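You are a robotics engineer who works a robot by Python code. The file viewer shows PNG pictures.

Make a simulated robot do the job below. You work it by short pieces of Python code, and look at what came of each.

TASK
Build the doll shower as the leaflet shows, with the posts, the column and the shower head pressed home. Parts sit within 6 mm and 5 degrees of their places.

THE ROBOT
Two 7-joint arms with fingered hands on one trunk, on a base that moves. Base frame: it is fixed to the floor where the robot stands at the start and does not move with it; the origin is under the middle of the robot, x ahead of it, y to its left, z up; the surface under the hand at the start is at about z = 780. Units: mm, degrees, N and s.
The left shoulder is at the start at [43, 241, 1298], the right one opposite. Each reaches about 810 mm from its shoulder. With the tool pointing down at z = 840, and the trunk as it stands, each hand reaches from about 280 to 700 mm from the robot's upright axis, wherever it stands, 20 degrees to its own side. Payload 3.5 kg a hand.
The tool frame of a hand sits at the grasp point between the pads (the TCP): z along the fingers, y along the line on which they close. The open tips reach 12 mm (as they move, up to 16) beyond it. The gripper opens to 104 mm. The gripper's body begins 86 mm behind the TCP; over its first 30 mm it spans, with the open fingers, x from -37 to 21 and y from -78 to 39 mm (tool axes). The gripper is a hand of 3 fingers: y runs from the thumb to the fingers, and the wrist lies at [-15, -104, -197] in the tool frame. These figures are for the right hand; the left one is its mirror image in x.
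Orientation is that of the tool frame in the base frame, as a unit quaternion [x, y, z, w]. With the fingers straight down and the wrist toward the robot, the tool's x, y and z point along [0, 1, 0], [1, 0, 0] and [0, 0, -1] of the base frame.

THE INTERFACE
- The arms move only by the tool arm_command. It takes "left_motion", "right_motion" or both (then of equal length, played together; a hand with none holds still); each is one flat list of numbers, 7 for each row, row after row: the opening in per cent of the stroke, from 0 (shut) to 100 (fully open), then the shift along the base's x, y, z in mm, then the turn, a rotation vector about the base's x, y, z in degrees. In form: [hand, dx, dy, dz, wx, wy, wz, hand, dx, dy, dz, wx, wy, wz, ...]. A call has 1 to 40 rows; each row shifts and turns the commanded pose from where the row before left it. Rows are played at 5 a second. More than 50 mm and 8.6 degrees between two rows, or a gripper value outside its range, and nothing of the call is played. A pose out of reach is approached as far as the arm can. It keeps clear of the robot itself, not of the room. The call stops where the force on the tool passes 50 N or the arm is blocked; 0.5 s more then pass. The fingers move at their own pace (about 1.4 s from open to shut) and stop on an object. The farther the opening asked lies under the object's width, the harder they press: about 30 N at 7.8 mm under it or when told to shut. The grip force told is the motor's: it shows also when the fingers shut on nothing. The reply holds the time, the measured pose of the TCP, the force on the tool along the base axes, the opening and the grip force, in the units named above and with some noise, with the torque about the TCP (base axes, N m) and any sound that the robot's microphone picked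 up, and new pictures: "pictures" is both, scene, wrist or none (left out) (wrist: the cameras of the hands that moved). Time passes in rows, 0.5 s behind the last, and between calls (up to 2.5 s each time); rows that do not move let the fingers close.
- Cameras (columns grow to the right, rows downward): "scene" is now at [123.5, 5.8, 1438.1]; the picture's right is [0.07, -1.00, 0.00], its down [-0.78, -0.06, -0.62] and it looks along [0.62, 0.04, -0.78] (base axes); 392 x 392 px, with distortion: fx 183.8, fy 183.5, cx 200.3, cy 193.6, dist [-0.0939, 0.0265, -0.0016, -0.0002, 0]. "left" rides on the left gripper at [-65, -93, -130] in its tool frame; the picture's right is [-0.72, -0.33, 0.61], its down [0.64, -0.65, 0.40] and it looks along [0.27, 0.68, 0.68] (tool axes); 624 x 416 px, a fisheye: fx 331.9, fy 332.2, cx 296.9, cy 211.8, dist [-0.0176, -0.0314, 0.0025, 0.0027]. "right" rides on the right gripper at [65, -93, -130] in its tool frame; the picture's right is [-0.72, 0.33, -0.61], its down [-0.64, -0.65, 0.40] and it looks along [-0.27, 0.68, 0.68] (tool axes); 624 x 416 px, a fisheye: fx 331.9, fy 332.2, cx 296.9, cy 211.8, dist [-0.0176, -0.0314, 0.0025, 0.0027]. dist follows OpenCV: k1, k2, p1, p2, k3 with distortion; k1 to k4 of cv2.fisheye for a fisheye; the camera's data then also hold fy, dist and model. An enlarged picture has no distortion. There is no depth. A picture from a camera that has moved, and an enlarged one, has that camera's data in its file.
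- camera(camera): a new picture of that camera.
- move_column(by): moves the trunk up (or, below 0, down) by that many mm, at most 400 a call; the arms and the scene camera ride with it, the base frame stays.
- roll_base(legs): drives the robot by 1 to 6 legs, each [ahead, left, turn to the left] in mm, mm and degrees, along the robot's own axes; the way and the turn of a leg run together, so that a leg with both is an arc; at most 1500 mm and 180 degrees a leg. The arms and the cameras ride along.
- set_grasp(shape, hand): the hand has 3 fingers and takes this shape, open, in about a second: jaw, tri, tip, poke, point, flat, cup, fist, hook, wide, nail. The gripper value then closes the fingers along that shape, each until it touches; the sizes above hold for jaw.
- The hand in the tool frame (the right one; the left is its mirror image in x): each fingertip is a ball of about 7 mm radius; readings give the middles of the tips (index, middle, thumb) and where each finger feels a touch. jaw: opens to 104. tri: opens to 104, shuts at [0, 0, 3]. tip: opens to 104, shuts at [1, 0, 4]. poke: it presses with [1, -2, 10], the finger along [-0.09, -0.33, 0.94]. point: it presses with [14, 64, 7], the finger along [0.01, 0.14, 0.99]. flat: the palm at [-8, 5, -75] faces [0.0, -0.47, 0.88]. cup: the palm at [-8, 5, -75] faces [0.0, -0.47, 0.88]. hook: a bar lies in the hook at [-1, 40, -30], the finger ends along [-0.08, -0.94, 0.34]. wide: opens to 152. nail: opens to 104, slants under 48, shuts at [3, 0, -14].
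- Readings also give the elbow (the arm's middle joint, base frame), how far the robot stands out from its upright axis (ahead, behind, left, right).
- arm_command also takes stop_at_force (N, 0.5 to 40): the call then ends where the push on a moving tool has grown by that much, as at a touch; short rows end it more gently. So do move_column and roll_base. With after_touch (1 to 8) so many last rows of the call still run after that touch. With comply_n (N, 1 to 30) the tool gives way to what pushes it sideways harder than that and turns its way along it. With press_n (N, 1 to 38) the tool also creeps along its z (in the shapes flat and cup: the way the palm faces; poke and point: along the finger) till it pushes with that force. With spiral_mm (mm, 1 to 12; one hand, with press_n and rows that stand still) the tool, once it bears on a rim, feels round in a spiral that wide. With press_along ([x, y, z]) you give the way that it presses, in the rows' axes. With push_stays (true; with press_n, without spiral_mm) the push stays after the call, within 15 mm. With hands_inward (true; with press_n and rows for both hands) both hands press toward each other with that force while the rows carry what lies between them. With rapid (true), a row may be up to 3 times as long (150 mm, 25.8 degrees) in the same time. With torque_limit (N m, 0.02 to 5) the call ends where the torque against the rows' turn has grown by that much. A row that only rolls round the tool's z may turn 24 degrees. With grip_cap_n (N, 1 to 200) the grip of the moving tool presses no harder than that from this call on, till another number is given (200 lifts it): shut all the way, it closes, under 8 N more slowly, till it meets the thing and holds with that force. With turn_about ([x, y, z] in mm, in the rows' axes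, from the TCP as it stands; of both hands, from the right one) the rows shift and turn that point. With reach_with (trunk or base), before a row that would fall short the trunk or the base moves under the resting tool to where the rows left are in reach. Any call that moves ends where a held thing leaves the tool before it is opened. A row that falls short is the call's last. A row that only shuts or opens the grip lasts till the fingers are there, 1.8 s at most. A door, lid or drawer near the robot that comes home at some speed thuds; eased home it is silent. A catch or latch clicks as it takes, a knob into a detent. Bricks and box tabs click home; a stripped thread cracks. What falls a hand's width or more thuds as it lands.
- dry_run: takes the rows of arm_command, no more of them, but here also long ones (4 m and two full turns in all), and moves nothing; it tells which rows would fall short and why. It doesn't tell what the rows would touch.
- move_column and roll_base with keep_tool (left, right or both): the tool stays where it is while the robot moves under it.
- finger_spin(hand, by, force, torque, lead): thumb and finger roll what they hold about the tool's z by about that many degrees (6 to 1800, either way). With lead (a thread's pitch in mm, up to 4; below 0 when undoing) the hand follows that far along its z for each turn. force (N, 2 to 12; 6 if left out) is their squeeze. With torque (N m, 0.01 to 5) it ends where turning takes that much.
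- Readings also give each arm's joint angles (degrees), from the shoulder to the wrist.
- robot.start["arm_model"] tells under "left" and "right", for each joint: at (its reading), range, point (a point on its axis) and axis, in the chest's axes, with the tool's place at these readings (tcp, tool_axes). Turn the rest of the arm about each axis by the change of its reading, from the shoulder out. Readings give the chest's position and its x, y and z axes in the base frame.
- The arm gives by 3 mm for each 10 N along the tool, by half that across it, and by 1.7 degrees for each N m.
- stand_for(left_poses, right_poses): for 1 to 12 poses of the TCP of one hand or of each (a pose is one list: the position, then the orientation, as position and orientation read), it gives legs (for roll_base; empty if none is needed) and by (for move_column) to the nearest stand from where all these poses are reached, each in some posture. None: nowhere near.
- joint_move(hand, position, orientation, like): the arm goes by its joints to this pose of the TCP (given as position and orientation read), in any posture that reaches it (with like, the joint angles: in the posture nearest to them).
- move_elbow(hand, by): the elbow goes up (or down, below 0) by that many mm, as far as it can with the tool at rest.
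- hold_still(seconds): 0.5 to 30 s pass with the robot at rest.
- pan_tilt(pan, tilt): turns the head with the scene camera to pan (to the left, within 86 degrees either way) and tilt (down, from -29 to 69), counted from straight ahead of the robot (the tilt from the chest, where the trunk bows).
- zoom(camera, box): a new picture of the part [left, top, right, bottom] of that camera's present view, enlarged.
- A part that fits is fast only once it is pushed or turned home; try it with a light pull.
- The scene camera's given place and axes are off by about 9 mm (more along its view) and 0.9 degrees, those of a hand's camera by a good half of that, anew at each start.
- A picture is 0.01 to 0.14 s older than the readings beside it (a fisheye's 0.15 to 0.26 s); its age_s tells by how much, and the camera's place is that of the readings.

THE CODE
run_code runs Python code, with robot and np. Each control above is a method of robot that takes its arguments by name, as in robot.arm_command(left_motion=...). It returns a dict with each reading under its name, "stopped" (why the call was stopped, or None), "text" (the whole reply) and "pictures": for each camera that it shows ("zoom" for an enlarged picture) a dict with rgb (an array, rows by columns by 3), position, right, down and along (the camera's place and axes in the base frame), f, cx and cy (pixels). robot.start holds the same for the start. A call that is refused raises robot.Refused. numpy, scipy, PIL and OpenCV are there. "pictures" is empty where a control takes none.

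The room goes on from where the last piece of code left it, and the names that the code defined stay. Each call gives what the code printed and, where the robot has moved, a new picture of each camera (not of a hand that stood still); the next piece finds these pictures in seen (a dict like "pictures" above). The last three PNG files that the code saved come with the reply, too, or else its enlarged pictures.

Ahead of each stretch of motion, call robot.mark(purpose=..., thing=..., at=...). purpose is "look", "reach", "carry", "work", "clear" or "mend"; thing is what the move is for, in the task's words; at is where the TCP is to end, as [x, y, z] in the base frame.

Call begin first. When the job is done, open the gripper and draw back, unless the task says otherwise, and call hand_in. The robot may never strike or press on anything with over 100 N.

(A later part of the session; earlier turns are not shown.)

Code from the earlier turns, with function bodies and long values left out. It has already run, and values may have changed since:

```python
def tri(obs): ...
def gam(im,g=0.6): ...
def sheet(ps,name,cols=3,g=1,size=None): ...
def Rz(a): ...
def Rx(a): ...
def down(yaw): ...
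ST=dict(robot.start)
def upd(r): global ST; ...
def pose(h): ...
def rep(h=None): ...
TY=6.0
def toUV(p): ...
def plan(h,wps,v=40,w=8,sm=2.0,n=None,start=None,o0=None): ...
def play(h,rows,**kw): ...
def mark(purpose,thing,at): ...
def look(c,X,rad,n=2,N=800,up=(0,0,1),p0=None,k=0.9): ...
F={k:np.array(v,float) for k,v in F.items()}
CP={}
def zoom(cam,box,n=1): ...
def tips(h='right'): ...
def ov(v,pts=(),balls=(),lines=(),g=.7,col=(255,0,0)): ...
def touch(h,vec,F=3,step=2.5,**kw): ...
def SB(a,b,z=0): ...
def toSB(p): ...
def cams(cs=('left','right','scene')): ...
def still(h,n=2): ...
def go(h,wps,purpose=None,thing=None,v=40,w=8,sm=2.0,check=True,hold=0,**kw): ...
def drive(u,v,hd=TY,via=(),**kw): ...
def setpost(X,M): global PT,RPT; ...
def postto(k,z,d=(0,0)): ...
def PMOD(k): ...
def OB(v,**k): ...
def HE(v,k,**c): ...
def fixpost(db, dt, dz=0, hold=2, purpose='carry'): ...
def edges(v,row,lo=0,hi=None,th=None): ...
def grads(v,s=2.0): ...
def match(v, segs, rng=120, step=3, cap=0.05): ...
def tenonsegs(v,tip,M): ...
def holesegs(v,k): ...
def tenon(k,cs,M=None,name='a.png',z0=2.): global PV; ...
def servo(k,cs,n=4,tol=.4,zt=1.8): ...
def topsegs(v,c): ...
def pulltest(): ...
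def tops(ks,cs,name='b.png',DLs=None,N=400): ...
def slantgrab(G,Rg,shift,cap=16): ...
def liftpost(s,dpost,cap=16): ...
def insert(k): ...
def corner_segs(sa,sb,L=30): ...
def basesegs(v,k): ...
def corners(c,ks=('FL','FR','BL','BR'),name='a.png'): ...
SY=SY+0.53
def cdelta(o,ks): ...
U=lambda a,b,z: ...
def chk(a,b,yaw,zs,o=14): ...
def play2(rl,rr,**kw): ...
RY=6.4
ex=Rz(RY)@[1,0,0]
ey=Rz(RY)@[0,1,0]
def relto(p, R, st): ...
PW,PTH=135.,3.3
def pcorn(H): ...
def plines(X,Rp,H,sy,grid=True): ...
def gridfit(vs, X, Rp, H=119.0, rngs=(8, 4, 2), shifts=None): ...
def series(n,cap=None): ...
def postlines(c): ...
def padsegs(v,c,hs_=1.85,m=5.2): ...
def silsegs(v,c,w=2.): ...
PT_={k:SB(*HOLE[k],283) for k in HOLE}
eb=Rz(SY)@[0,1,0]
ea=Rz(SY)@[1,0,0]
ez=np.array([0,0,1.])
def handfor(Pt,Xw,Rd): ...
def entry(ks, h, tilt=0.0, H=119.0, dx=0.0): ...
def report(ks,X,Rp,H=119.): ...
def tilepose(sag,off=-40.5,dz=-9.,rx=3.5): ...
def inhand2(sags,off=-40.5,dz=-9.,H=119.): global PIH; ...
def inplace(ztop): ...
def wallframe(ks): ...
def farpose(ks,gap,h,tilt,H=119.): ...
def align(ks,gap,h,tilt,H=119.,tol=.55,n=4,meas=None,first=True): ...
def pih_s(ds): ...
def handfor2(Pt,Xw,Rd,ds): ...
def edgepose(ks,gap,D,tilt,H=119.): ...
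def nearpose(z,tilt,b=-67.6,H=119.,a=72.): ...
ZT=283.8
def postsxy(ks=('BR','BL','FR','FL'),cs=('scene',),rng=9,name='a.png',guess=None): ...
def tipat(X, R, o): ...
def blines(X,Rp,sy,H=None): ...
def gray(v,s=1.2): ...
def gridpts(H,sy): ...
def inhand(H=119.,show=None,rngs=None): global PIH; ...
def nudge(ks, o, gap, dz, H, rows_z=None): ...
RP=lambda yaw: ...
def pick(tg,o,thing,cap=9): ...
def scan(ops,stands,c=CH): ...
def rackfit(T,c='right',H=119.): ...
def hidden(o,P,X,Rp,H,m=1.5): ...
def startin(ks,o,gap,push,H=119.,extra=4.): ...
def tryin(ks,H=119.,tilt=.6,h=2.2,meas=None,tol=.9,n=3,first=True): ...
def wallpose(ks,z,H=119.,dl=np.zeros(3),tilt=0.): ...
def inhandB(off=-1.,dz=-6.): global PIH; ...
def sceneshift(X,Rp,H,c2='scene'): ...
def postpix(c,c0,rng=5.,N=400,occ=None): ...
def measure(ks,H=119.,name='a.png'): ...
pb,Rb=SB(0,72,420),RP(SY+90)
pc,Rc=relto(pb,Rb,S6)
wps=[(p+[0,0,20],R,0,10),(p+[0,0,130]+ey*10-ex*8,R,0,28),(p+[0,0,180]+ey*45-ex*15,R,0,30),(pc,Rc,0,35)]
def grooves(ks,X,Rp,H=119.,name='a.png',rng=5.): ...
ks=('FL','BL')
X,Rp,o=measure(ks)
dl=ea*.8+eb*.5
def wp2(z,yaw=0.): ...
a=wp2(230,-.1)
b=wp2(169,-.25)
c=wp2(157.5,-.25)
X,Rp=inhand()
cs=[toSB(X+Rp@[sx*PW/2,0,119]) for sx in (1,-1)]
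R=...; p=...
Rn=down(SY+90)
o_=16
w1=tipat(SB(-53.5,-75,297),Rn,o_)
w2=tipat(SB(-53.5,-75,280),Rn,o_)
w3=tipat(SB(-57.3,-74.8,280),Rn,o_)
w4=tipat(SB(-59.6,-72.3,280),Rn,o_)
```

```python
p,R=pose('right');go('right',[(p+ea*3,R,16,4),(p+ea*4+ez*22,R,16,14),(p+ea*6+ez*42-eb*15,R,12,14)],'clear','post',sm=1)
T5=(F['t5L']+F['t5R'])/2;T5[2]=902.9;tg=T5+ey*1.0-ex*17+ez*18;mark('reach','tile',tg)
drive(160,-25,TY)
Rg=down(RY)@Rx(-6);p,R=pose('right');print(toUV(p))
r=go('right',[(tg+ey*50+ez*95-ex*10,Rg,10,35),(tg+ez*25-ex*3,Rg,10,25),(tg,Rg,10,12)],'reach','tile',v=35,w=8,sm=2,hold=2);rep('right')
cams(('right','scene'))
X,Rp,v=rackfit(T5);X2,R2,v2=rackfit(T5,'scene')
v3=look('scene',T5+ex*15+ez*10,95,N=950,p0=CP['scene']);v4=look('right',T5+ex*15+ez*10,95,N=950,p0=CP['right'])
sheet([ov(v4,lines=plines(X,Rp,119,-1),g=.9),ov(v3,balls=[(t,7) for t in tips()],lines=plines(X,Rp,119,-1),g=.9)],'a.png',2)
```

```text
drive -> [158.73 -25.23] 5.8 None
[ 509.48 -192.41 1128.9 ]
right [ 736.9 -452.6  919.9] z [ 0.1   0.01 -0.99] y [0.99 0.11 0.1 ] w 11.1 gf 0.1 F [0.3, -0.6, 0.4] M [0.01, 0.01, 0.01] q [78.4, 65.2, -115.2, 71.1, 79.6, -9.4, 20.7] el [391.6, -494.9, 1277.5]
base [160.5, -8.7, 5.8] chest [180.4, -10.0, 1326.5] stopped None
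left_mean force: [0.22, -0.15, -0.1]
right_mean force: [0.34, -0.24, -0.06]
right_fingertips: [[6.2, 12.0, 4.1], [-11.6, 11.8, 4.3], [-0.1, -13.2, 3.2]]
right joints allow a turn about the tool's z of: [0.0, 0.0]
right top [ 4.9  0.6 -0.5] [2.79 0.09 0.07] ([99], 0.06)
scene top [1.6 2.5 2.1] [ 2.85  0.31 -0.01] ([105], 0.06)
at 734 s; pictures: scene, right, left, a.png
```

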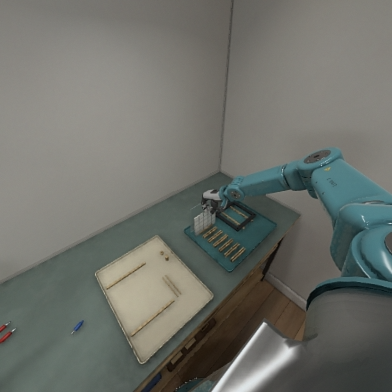

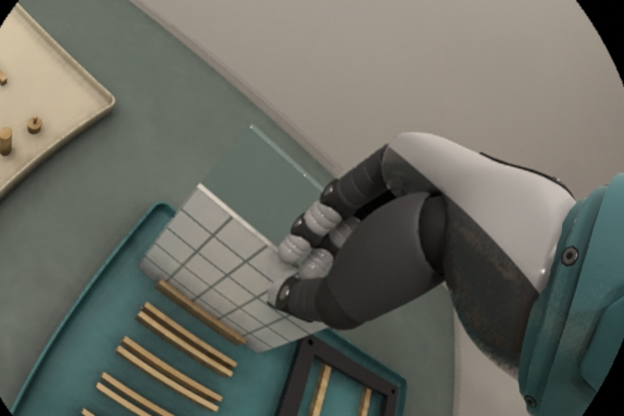

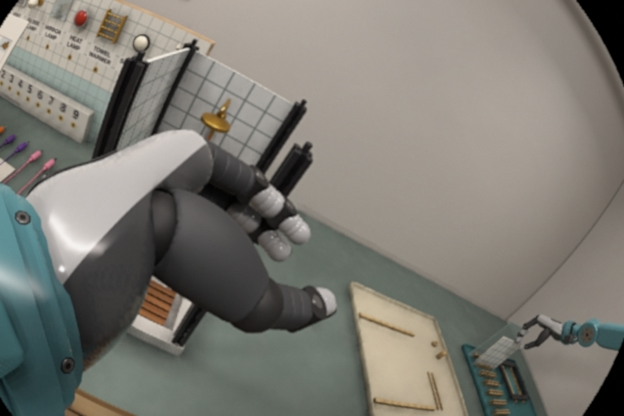

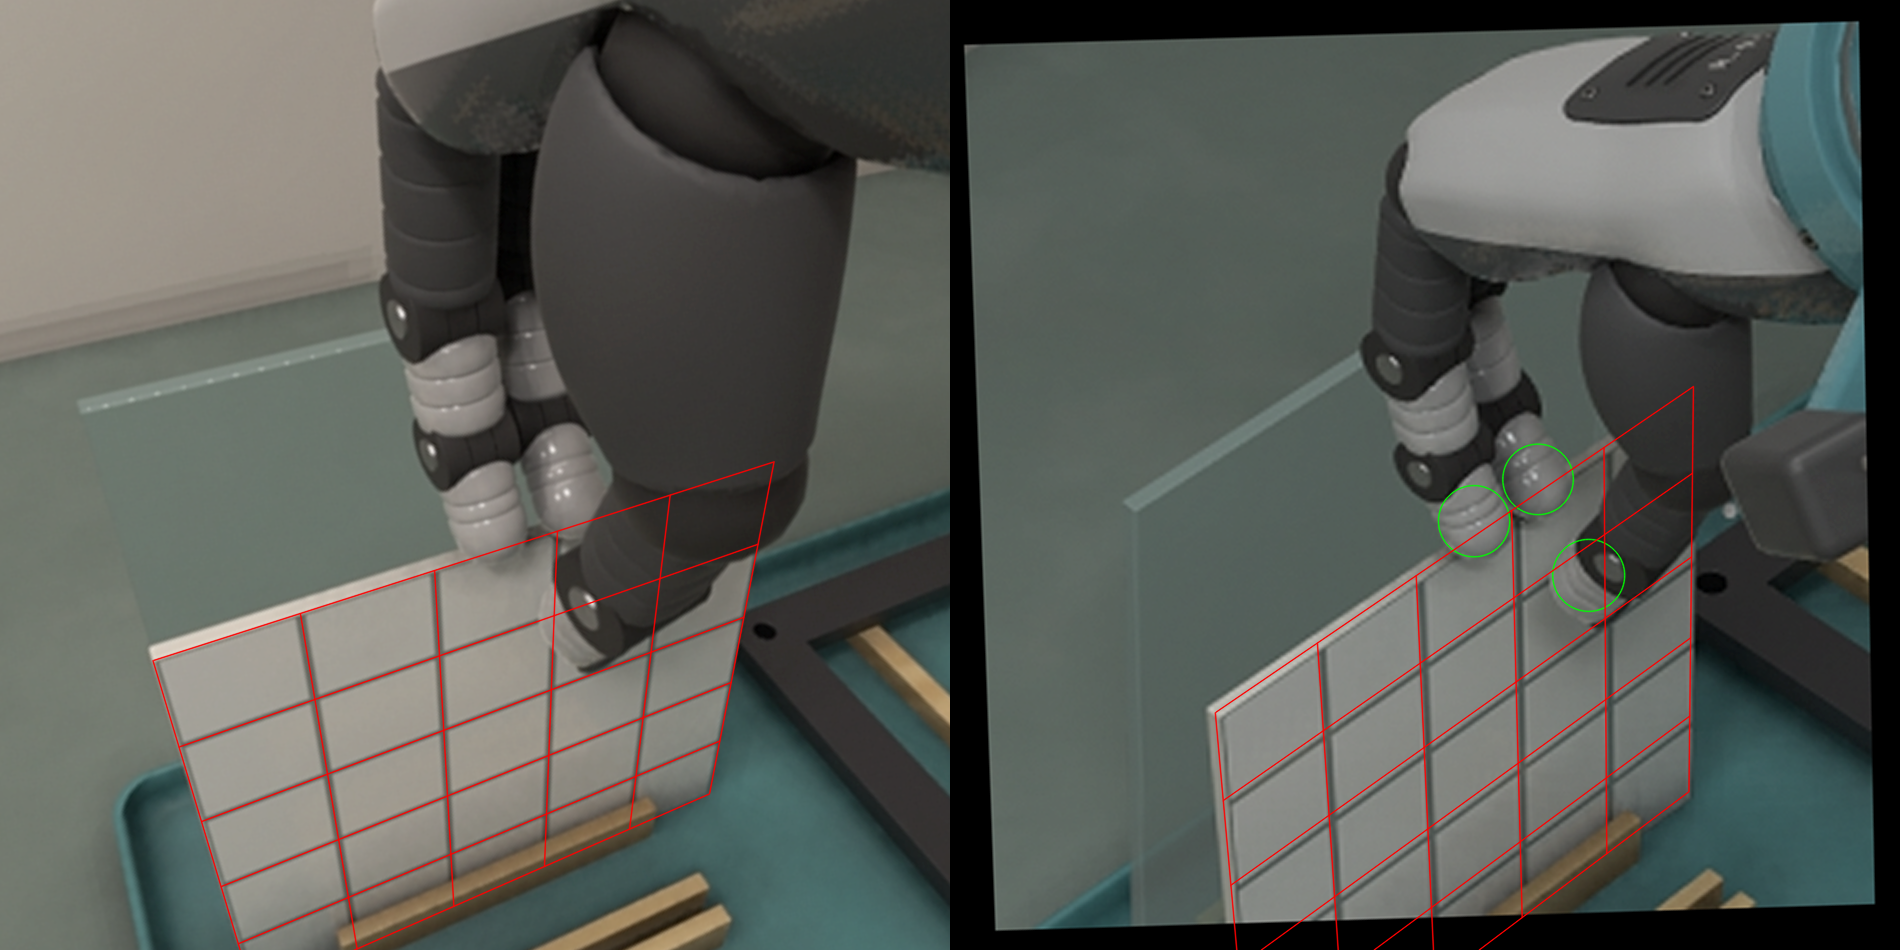

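```python
G_,e=tri([(v4,81,406),(v3,180,505)]);print(np.round((G_-T5)@Rz(RY),1),e)
G2,e=tri([(v4,153,654),(v3,262,712)]);print(np.round((G2-T5)@Rz(RY),1),e)
p,R=pose('right');print(np.round((p-T5)@Rz(RY),1),np.round((tips()-T5)@Rz(RY),1))
```

```text
[25.3 67.7 39.9] [0.4362993117750446, 0.43629931177507897]
[ 4.6 67.8 -0.8] [0.42942023636030924, 0.42942023636013915]
[-16.9  -0.5  17. ] [[ -4.5   5.7  14.2]
 [ -4.7 -12.1  13.9]
 [-29.7  -0.5  12.5]]
at 734 s; pictures: none, as the robot has not moved
```

```python
tg=T5+ey*1.2+ex*2.8+ez*17;mark('reach','tile',tg);p,R=pose('right');d=tg-p
r=play('right',[[10,*(d*f),0,0,0] for f in (.22,.22,.14,.12,.1,.1,.1)]+still('right',3),stop_at_force=2.5)
cams(('right','scene'));X,Rp,v=rackfit(T5);p,R=pose('right');print(np.round((p-T5)@Rz(RY),1),np.round((tips()-T5)@Rz(RY),1))
v3=look('scene',T5+ex*15+ez*10,95,N=950,p0=CP['scene']);v4=look('right',T5+ex*15+ez*10,95,N=950,p0=CP['right'])
L=[np.array([T5+ex*u+ey*67.5+ez*40,T5+ex*u-ey*67.5+ez*40]) for u in (25.3,33.5,41.5)]
sheet([ov(v4,lines=L,g=.9),ov(v3,balls=[(t,7) for t in tips()],lines=L,g=.9)],'a.png',2)
```

```text
right top [4.3 0.8 1. ] [2.8  0.09 0.1 ] ([113], 0.07)
[ 2.1  2.7 18.6] [[ 14.5   8.9  15.8]
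 [ 14.3  -8.9  15.5]
 [-10.7   2.7  14.1]]
at 737 s; pictures: scene, right, a.png
```

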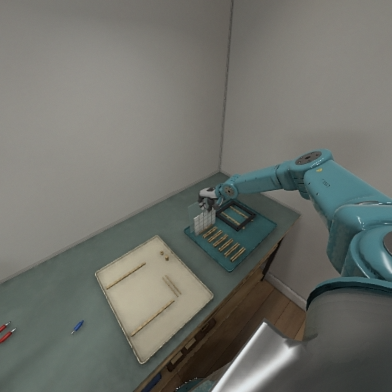

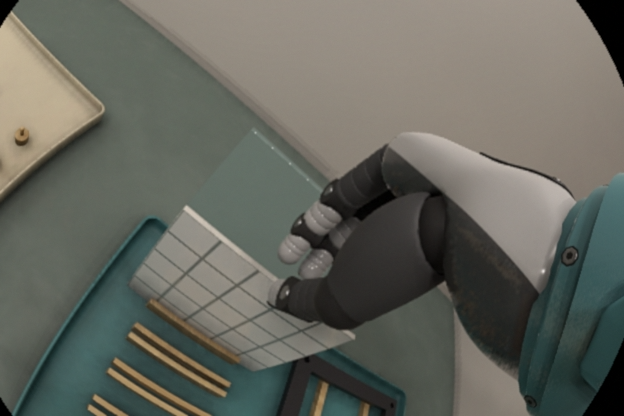

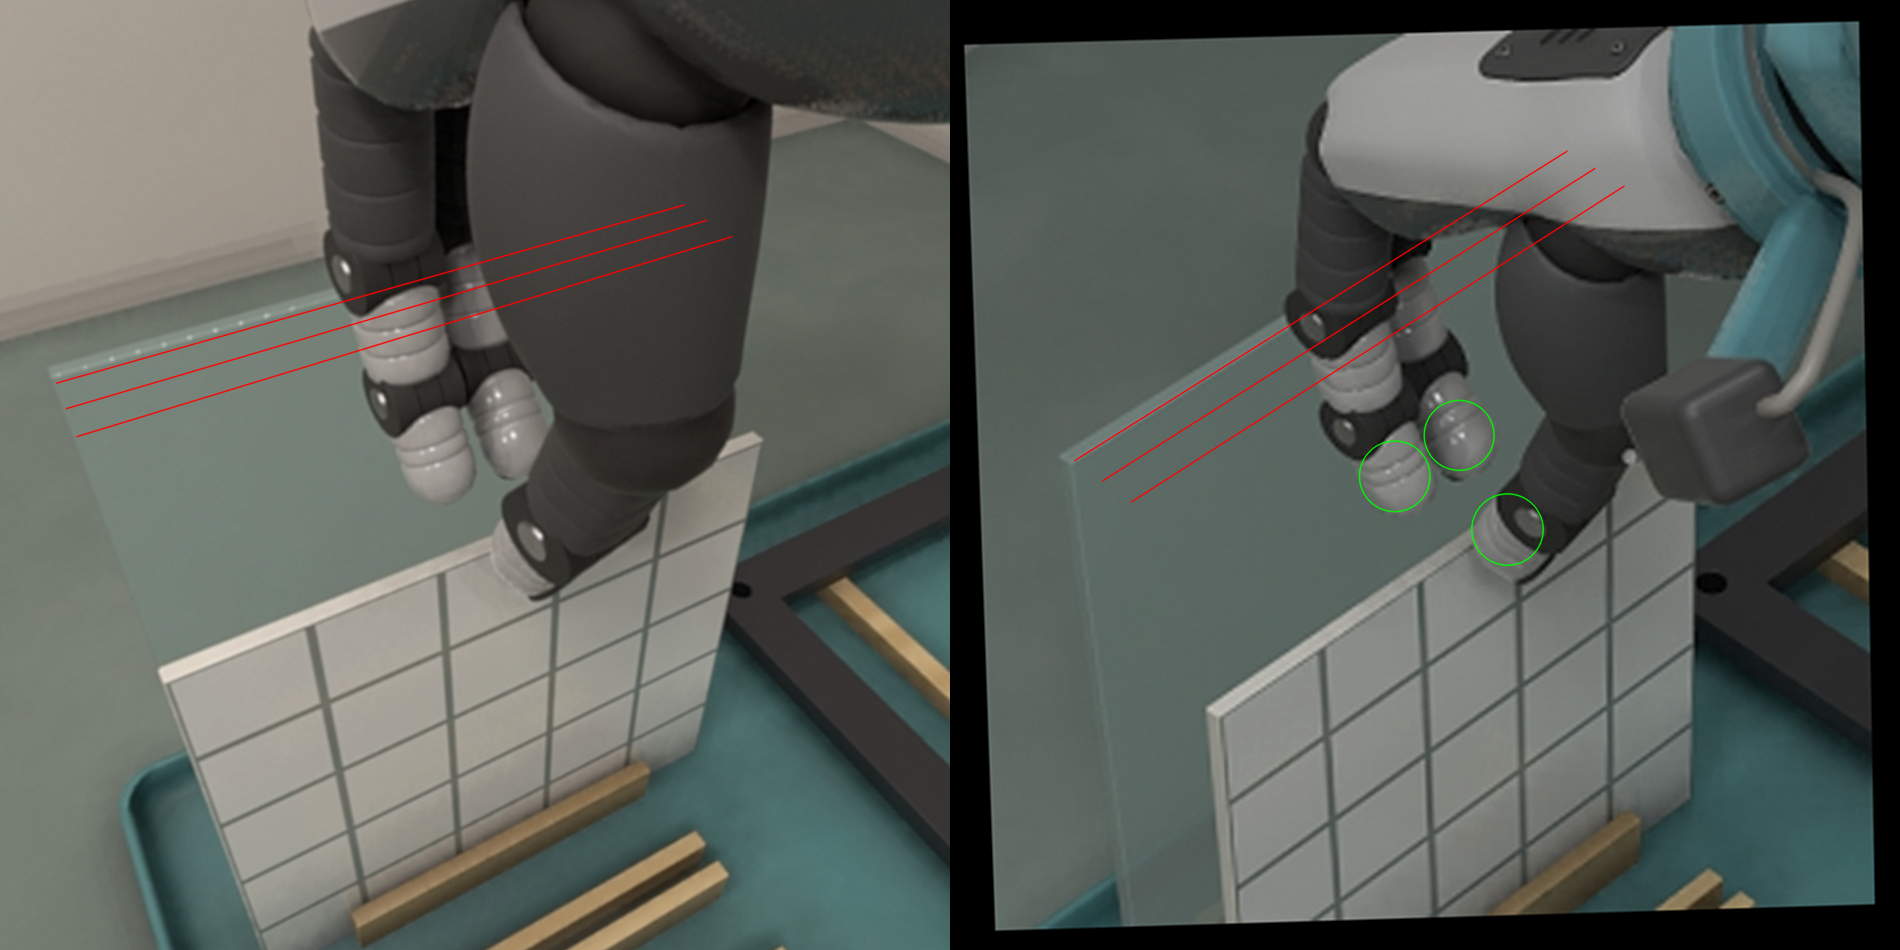

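```python
pick(T5+ey*1.5+ex*3.2-ez*5.8,10,'tile')
p,R=pose('right');S7=(165,100,25);pb,Rb=SB(0,-72,420),RP(SY+90);pc,Rc=relto(pb,Rb,S7);print(toUV(pc))
wps=[(p+[0,0,22]-ex*.5,R,0,10),(p+[0,0,110]+ey*10-ex*18,R,0,28),(p+[0,0,185]+ey*50-ex*35,R,0,30),(pc,Rc,0,35)]
r=go('right',wps,'carry','tile',v=35,w=8,sm=2);rep('right')
if r['stopped'] or np.linalg.norm(pose('right')[0]-pc)>6: raise RuntimeError('short')
mark('carry','tile',pb);drive(S7[0],S7[1],TY+S7[2]);upd(robot.hold_still(seconds=.5));print(toSB(pose('right')[0]))
cams(('right','scene','left'));X,Rp=inhand2((-3,0,3),off=-1,dz=-7)
sheet([ov(look(c,SB(0,-72,330),120,N=640,p0=CP[c]),lines=plines(X,Rp,119,-1 if c!='left' else 1),g=.8) for c in ('right','scene','left')],'b.png',3)
ks=('FR','BR');PT_['BR']=SB(71.5,-73,284);PT_['FR']=SB(-75.6,-72.5,284)
C2='scene';G=grooves(ks,X,Rp,rng=4);o=report(ks,X,Rp)
C2='left';G=grooves(ks,X,Rp,rng=4,name='c.png');o=report(ks,X,Rp)
```

```text
STOPPED: stopped in row 3 (right hand): the force on the tool changed by as much as was asked; the commanded pose now lies on the row's line, as far along as the tool got
Traceback (most recent call last):
  File "code281", line 1, in <module>
    pick(T5+ey*1.5+ex*3.2-ez*5.8,10,'tile')
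    ~~~~^^^^^^^^^^^^^^^^^^^^^^^^^^^^^^^^^^^
  File "code245", line 7, in pick
    if r['stopped']: raise RuntimeError('stopped')
                     ^^^^^^^^^^^^^^^^^^^^^^^^^^^^^
RuntimeError: stopped
at 738 s; pictures: scene, right
```

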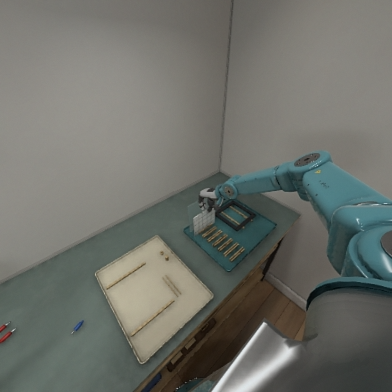

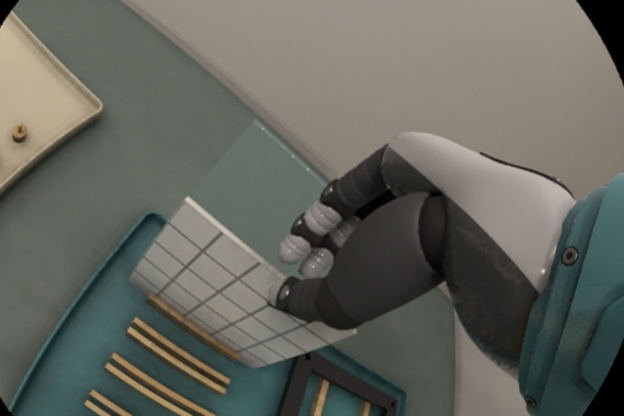

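```python
rep('right');print(ST.get('right_touch'))
cams(('right','scene','left'));X,Rp,v=rackfit(T5);p,R=pose('right');print(np.round((p-T5)@Rz(RY),1),np.round((tips()-T5)@Rz(RY),1))
sheet([look(c,T5+ex*18+ez*25,55,N=640,p0=CP[c]) for c in ('right','scene','left')],'a.png',3,g=.8)
```

```text
right [ 755.6 -449.7  916.8] z [ 0.11  0.01 -0.99] y [0.99 0.11 0.11] w 11.4 gf 0.0 F [-2.9, -0.8, 0.1] M [0.01, -0.06, -0.02] q [75.8, 61.3, -111.8, 64.5, 94.0, -10.3, 6.2] el [407.5, -482.6, 1267.8]
base [160.5, -8.7, 5.8] chest [180.2, -10.0, 1326.5] stopped stopped in row 3 (right hand): the force on the tool changed by as much as was asked; the commanded pose now lies on the row's line, as far along as the tool got
right_fingertips: [[6.2, 12.0, 4.1], [-11.5, 13.2, 3.9], [-0.1, -13.2, 3.2]]
right_touch: [-, [-10.8, 44.5, -21.1], -]
right joints allow a turn about the tool's z of: [0.0, 0.0]
stopped in row 3 (right hand): the force on the tool changed by as much as was asked; the commanded pose now lies on the row's line, as far along as the tool got
[None, [-10.8, 44.5, -21.1], None]
right top [ 7.1  1.3 -0.1] [3.04 0.23 0.53] ([110], 0.04)
[ 2.   0.3 13.9] [[ 14.4   6.5  11.1]
 [ 15.5 -11.2  11.4]
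 [-10.8   0.3   9.3]]
at 738 s; pictures: a.png
```

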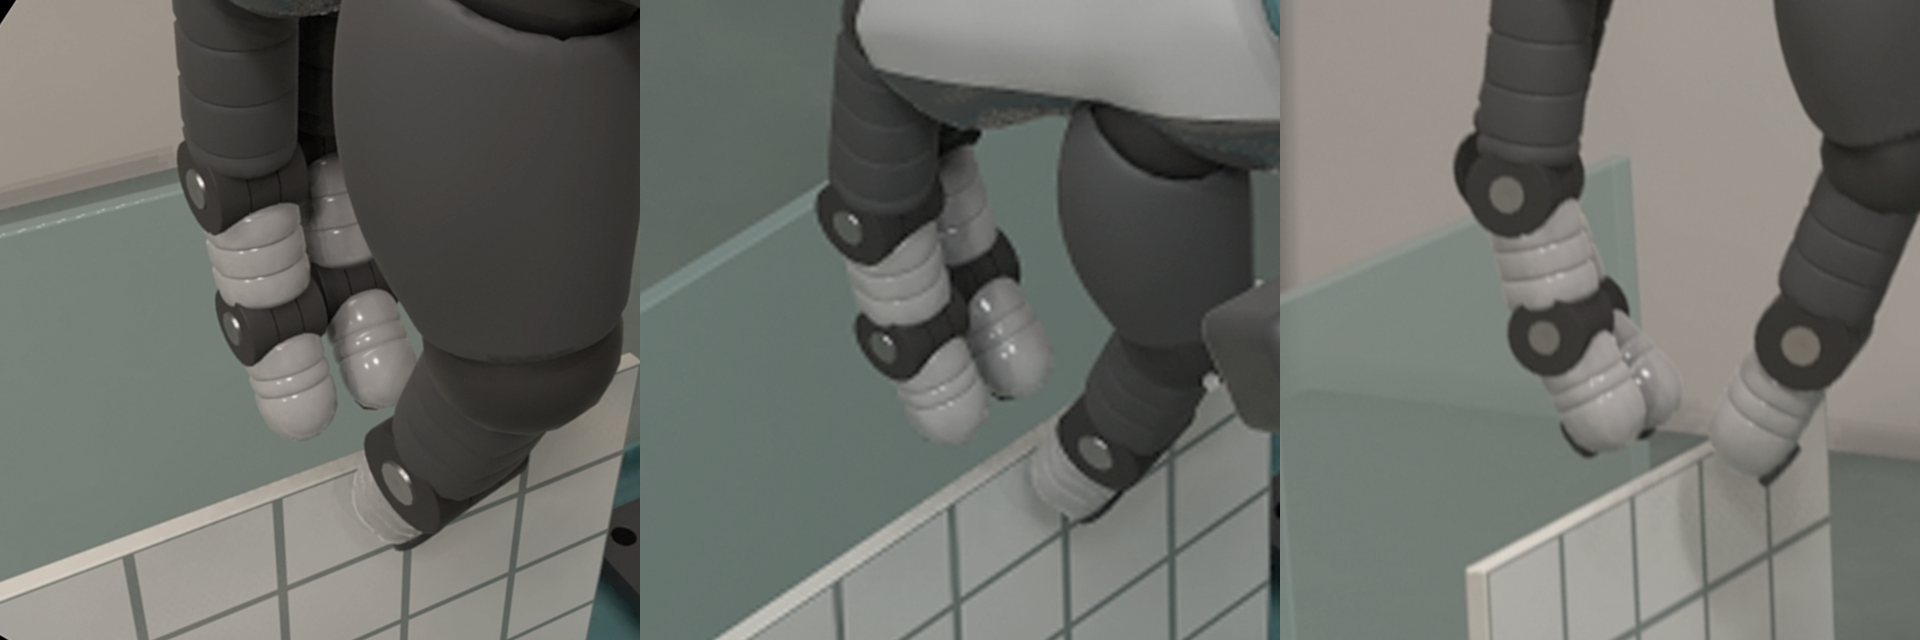

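```python
Rg=down(RY)@Rx(-8);p,R=pose('right');tg=T5+ey*1.3-ex*8+ez*15
r=go('right',[(p-ex*4+ez*1,R,11,4),(tg,Rg,30,4)],'mend','tile',v=4,w=1.5,sm=.8,hold=4);rep('right');print(ST.get('right_touch'))
cams(('right','scene','left'));X,Rp,v=rackfit(T5);p,R=pose('right');print(np.round((p-T5)@Rz(RY),1),np.round((tips()-T5)@Rz(RY),1))
L=[np.array([T5+ex*u+ey*67.5+ez*40,T5+ex*u-ey*67.5+ez*40]) for u in (33.5,43.5)]
sheet([ov(look(c,T5+ex*18+ez*25,70,N=640,p0=CP[c]),lines=L,g=.8) for c in ('right','scene','left')],'a.png',3)
```

```text
right [ 745.5 -447.9  919. ] z [ 0.13  0.02 -0.99] y [0.98 0.11 0.14] w 30.9 gf 0.0 F [0.0, 0.5, 0.3] M [0.02, -0.02, 0.0] q [76.1, 64.0, -112.9, 69.2, 77.0, -7.5, 22.8] el [395.0, -487.4, 1271.7]
base [160.5, -8.7, 5.8] chest [180.4, -10.0, 1326.4] stopped None
left_mean force: [-0.13, -0.24, -0.12]
right_mean force: [0.14, -0.04, 0.29]
right_fingertips: [[5.6, 21.2, 4.3], [-11.2, 22.3, 4.6], [-0.2, -23.4, 2.9]]
right joints allow a turn about the tool's z of: [0.0, 0.0]
None
right top [7.8 1.4 0.7] [3.07 0.19 0.54] ([95], 0.06)
[-7.8  3.2 16.1] [[ 13.8   8.8  14.7]
 [ 14.9  -8.   14.6]
 [-30.6   3.1  10. ]]
at 739 s; pictures: scene, right, a.png
```

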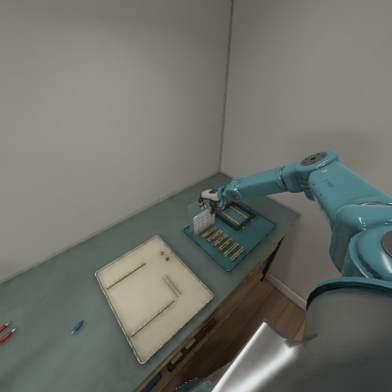

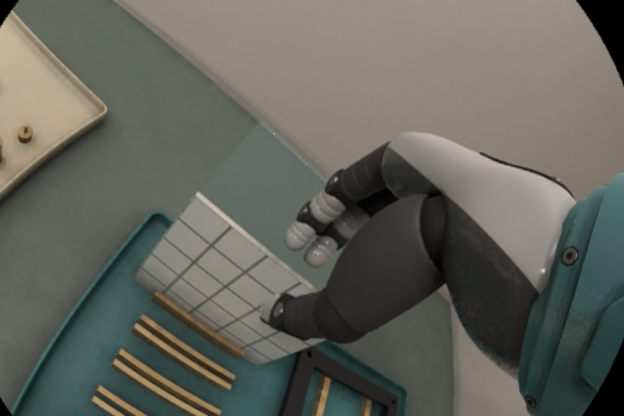

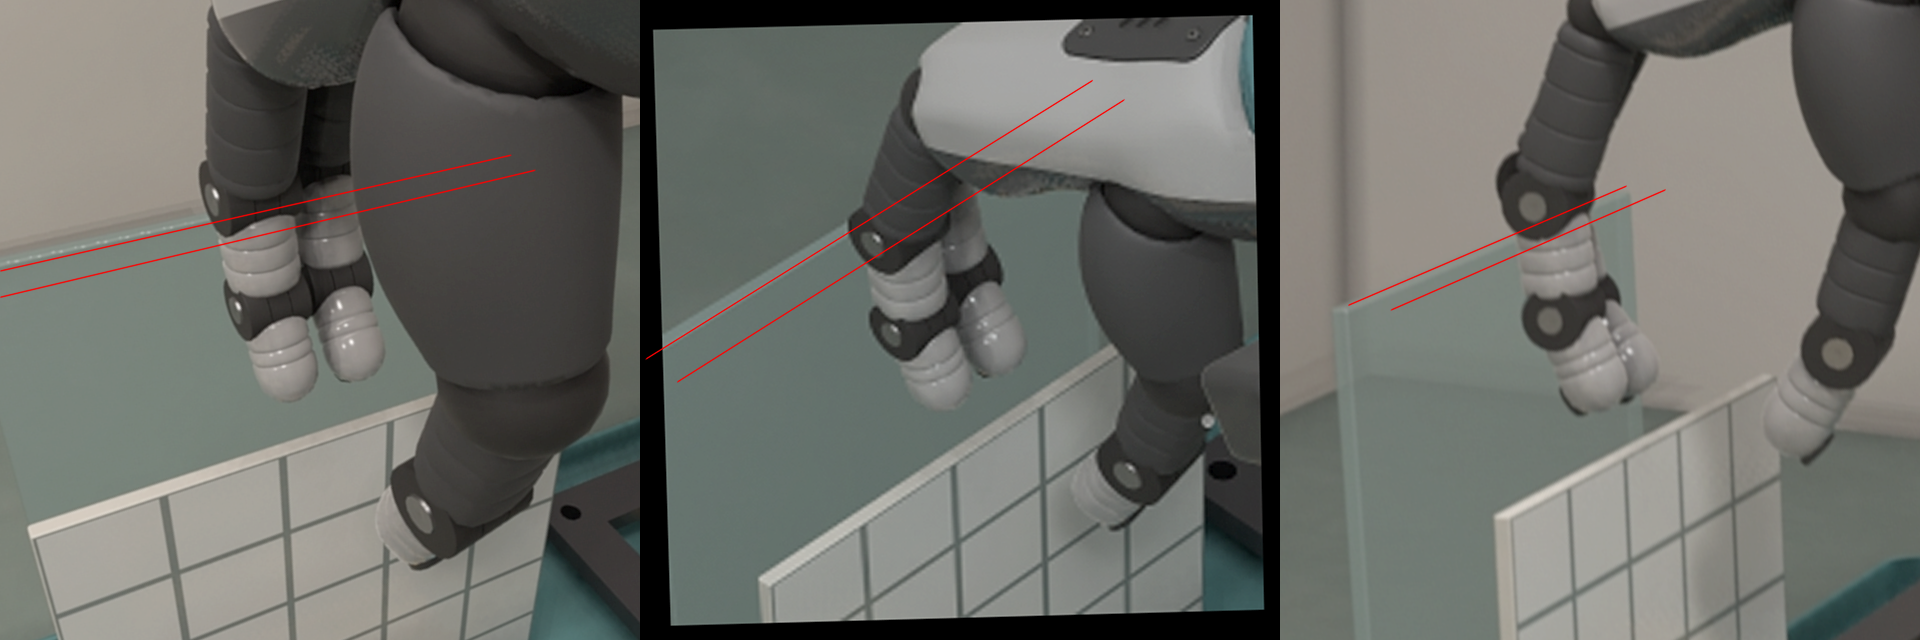

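```python
import inspect
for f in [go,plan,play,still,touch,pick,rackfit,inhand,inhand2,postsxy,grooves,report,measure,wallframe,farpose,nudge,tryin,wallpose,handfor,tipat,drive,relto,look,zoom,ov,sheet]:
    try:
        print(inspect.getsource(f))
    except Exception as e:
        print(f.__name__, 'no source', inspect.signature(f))
print(ST.keys()); print(pose('right'))
```

```text
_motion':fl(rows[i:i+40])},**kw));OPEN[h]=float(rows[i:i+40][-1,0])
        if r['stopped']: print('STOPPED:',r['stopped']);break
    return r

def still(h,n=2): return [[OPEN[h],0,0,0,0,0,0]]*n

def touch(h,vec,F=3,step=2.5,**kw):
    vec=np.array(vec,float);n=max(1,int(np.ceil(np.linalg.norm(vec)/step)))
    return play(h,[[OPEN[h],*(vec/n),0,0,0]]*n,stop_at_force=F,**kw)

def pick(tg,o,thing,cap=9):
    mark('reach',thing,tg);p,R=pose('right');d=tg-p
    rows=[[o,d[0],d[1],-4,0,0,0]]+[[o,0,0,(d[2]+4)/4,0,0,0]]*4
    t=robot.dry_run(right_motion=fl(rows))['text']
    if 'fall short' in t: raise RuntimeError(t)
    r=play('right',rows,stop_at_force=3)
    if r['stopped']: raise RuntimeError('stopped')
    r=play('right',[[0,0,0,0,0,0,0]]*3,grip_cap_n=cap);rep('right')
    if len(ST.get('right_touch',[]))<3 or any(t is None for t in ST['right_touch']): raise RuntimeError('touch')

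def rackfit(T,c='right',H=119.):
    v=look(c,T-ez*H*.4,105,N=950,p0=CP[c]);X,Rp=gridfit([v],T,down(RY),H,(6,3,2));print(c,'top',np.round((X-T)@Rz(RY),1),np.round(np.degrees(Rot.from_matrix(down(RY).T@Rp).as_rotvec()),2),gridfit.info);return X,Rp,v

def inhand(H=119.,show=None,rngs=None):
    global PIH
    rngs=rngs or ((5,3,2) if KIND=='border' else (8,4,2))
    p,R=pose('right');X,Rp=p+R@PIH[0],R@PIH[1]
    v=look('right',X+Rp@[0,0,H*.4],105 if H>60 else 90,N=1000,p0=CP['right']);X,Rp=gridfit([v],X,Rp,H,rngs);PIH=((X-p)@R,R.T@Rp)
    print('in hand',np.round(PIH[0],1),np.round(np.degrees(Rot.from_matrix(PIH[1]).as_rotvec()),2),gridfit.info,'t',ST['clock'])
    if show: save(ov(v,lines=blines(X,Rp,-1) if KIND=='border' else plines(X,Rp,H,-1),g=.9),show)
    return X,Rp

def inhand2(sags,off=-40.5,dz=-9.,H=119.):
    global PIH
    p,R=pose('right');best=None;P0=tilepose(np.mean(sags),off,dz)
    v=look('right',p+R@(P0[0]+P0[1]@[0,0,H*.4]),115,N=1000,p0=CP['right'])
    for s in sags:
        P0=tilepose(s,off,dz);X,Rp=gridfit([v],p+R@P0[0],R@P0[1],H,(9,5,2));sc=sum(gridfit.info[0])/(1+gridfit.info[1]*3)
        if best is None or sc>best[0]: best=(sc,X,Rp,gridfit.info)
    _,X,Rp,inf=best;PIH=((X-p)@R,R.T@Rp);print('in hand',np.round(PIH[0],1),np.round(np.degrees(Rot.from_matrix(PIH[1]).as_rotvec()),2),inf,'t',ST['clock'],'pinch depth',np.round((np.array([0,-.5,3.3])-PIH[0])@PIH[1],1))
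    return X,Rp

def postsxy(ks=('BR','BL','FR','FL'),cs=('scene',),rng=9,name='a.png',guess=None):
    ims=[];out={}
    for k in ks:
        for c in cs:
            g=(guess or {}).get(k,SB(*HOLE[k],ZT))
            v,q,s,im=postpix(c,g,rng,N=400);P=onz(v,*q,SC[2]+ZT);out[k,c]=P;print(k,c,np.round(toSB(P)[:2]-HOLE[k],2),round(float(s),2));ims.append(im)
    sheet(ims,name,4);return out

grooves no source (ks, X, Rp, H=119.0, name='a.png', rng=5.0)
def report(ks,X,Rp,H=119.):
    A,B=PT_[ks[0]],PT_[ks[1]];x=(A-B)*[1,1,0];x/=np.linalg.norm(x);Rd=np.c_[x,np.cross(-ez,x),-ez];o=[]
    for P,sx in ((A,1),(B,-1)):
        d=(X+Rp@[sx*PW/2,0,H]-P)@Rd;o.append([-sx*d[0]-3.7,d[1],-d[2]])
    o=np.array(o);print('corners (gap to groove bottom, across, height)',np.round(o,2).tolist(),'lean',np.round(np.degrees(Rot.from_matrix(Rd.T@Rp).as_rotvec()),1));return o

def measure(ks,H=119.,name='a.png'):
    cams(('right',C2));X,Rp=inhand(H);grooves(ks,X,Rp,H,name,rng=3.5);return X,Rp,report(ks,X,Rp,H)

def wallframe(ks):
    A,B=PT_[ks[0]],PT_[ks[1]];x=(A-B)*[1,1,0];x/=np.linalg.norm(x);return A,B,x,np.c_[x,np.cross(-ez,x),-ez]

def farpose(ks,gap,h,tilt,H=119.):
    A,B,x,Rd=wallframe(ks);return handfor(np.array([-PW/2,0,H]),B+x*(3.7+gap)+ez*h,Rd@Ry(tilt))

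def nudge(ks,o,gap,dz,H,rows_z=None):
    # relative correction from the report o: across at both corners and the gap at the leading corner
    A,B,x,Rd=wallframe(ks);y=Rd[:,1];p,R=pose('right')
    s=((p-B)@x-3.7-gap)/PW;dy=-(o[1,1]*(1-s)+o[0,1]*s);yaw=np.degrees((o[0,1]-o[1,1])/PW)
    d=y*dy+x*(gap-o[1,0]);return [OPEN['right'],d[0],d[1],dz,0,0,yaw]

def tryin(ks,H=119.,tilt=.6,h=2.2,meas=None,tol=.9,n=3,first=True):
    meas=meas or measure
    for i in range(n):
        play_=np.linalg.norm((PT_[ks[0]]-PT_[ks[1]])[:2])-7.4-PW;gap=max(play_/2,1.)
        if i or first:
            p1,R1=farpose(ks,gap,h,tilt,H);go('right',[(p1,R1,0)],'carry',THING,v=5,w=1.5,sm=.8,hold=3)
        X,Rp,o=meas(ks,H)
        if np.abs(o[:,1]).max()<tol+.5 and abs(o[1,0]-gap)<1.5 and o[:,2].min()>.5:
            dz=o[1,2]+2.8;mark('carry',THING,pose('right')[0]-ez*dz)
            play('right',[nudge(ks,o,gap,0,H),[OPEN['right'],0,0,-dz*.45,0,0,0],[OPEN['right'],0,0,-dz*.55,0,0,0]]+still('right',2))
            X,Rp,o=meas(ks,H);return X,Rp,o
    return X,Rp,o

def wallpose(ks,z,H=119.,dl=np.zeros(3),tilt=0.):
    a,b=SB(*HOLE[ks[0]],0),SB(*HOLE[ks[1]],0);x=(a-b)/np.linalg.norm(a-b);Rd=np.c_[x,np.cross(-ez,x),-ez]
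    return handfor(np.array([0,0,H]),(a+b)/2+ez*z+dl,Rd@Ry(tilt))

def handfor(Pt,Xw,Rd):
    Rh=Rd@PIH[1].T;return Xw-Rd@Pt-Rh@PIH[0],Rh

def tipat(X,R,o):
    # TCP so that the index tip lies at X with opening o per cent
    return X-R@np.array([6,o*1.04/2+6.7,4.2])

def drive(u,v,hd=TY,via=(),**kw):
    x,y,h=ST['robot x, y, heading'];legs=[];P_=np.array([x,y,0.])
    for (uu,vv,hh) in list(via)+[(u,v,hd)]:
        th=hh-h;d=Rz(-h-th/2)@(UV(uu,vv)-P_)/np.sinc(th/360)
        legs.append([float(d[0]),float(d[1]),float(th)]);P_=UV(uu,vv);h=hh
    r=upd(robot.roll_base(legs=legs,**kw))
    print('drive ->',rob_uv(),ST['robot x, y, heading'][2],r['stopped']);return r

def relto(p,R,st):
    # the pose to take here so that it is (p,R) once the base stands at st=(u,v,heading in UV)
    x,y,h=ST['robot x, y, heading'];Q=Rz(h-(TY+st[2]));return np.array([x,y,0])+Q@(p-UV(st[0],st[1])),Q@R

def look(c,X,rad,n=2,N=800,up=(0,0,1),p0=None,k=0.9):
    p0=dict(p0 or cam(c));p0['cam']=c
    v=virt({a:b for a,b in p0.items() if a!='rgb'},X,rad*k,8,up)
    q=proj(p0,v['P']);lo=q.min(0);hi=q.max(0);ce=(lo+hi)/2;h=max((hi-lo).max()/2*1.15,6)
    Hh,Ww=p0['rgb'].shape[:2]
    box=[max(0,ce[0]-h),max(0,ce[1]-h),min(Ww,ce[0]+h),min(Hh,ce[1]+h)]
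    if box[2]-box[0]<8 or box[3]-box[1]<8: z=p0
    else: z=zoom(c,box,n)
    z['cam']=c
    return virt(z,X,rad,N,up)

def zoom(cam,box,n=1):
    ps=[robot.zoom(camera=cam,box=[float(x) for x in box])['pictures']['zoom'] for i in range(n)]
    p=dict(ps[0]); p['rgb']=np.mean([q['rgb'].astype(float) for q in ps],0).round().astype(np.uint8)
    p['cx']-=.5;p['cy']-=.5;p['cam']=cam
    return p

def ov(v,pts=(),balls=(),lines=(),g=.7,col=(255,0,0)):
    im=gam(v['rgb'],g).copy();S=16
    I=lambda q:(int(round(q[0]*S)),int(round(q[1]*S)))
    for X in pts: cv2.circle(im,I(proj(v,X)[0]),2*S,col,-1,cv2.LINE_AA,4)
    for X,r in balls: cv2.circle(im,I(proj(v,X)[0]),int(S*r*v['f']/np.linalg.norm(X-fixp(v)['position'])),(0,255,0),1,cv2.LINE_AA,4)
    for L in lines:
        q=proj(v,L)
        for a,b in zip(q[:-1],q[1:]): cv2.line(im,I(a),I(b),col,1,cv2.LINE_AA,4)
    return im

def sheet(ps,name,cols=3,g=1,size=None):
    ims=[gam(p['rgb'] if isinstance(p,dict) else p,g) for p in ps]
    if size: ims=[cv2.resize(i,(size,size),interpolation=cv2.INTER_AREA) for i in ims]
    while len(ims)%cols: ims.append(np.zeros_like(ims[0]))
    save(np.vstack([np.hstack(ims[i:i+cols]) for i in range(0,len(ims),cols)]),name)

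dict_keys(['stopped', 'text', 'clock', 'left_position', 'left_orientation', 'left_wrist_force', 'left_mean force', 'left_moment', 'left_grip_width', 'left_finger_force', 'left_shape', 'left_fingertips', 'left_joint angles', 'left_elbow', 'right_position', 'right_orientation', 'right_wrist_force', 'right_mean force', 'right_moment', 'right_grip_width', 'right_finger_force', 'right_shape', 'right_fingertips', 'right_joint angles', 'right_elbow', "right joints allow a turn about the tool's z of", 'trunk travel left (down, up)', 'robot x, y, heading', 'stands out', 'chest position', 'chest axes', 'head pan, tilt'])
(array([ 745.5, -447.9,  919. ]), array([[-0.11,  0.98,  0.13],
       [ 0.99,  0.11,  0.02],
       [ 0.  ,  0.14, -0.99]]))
at 739 s; pictures: none, as the robot has not moved
```

```python
cams(('right','scene','left'))
KIND='tile'
X,Rp,v=rackfit(T5)
v1=look('right',T5+ex*10,70,N=700,p0=CP['right'])
v2=look('scene',T5+ex*10,100,N=700,p0=CP['scene'])
sheet([ov(v1,lines=plines(X,Rp,119.,-1),g=.8),gam(v2['rgb'],.8)],'a.png',2)
print(np.round((tips('right')-T5)@Rz(RY),1))
```

```text
right top [7.8 1.3 0.7] [3.07 0.19 0.54] ([95], 0.05)
[[ 13.8   8.8  14.7]
 [ 14.9  -8.   14.6]
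 [-30.6   3.1  10. ]]
at 739 s; pictures: a.png
```

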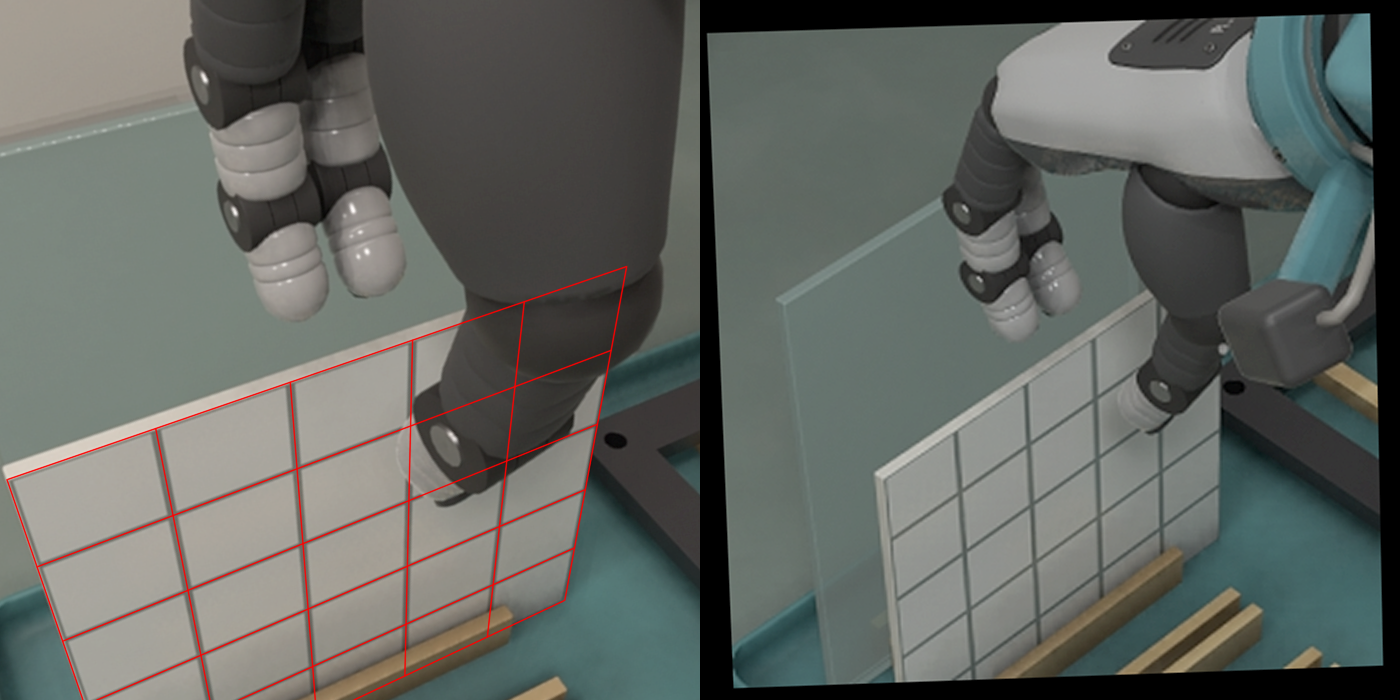

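```python
THING='tile panel'
p,R=pose('right')
tg=T5+ex*(-4.6)+ey*2.2+ez*(-5.3)
d=tg-p
mark('reach',THING,tg)
rows=[[30,d[0],d[1],-4,0,0,0]]+[[30,0,0,(d[2]+4)/4,0,0,0]]*4
r=play('right',rows,stop_at_force=2.5)
rep('right')
cams(('right','scene'))
X,Rp,v=rackfit(T5)
v1=look('right',T5+ex*10,70,N=700,p0=CP['right'])
v2=look('scene',T5+ex*10,100,N=700,p0=CP['scene'])
sheet([ov(v1,lines=plines(X,Rp,119.,-1),g=.8),gam(v2['rgb'],.8)],'a.png',2)
print(np.round((tips('right')-T5)@Rz(RY),1), np.round((pose('right')[0]-T5)@Rz(RY),1))
```

```text
STOPPED: stopped in row 4 (right hand): the force on the tool changed by as much as was asked; the commanded pose now lies on the row's line, as far along as the tool got
right [ 749.9 -449.2  911.3] z [ 0.14  0.02 -0.99] y [0.98 0.11 0.14] w 31.3 gf 0.0 F [-1.9, 1.0, 0.0] M [0.03, -0.08, -0.01] q [75.6, 62.1, -114.4, 66.4, 84.5, -5.7, 16.4] el [401.7, -483.5, 1266.4]
base [160.5, -8.7, 5.8] chest [180.1, -9.9, 1326.4] stopped stopped in row 4 (right hand): the force on the tool changed by as much as was asked; the commanded pose now lies on the row's line, as far along as the tool got
right_fingertips: [[5.6, 21.2, 4.3], [-11.2, 22.3, 4.6], [-0.2, -23.4, 2.9]]
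right_touch: [-, [-11.0, 53.1, -25.6], -]
right joints allow a turn about the tool's z of: [0.0, 0.0]
stopped in row 4 (right hand): the force on the tool changed by as much as was asked; the commanded pose now lies on the row's line, as far along as the tool got
right top [7.2 0.8 1.5] [3.39 0.16 0.72] ([95], 0.06)
[[ 18.    7.1   7.1]
 [ 19.2  -9.7   6.9]
 [-26.3   1.3   2.3]] [-3.6  1.5  8.4]
at 741 s; pictures: scene, right, a.png
```

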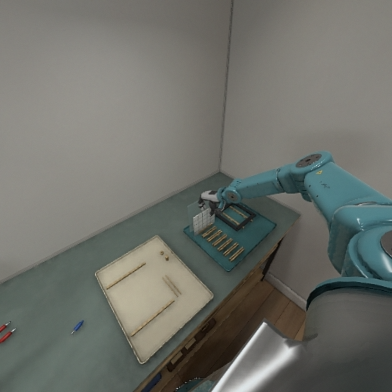

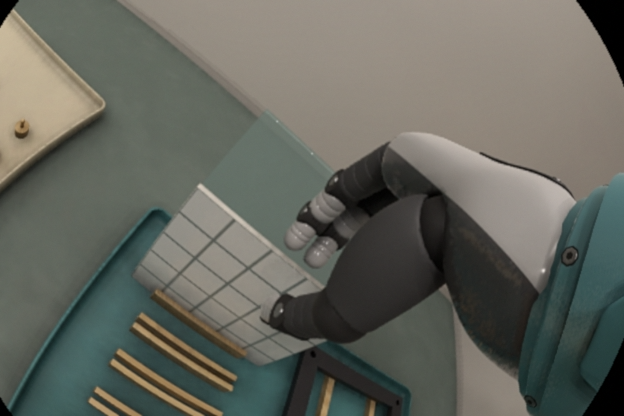

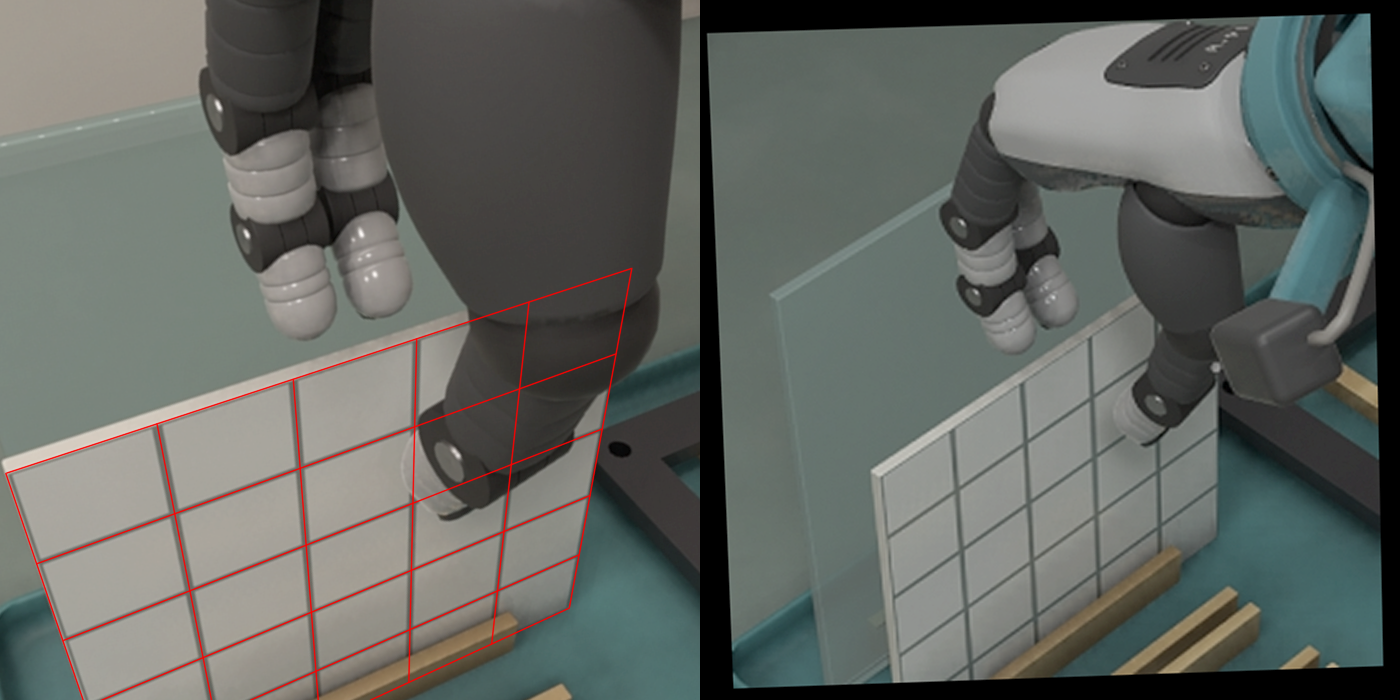

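```python
mark('reach',THING,T5+ex*(-1.5)+ey*1.8+ez*(-5.3))
d=-ex*2.6+ey*.3
rows=[[30,d[0],d[1],-1,0,0,0],[30,0,0,-3,0,0,0],[26,0,0,-3,0,0,0],[22,0,0,-3.3,0,0,0],[17,0,0,-3.4,0,0,0]]
r=play('right',rows,stop_at_force=2.5)
rep('right')
cams(('right','scene'))
X,Rp,v=rackfit(T5)
v1=look('right',T5+ex*10,70,N=700,p0=CP['right'])
v2=look('scene',T5+ex*10,100,N=700,p0=CP['scene'])
sheet([ov(v1,lines=plines(X,Rp,119.,-1),g=.8),gam(v2['rgb'],.8)],'a.png',2)
print(np.round((tips('right')-T5)@Rz(RY),1), np.round((pose('right')[0]-T5)@Rz(RY),1))
```

```text
right [ 747.7 -450.   896.3] z [ 0.13  0.02 -0.99] y [0.98 0.11 0.14] w 20.4 gf 2.8 F [-0.3, 0.0, 0.2] M [-0.01, 0.02, -0.02] q [73.6, 60.8, -114.7, 64.6, 86.4, -3.8, 15.1] el [403.4, -481.6, 1257.0]
base [160.5, -8.7, 5.8] chest [180.5, -9.9, 1326.4] stopped None
right_fingertips: [[6.3, 11.5, 2.2], [-10.2, 16.9, 3.0], [0.9, -8.9, 0.1]]
right joints allow a turn about the tool's z of: [0.0, 0.0]
right top [-1.7  1.6 -0.4] [-1.7   0.16  0.57] ([91], 0.05)
[[  5.8   7.2  -7.2]
 [ 11.3  -9.3  -7.3]
 [-14.7   1.8  -7.9]] [-5.9  0.9 -6.6]
at 742 s; pictures: scene, right, a.png
```

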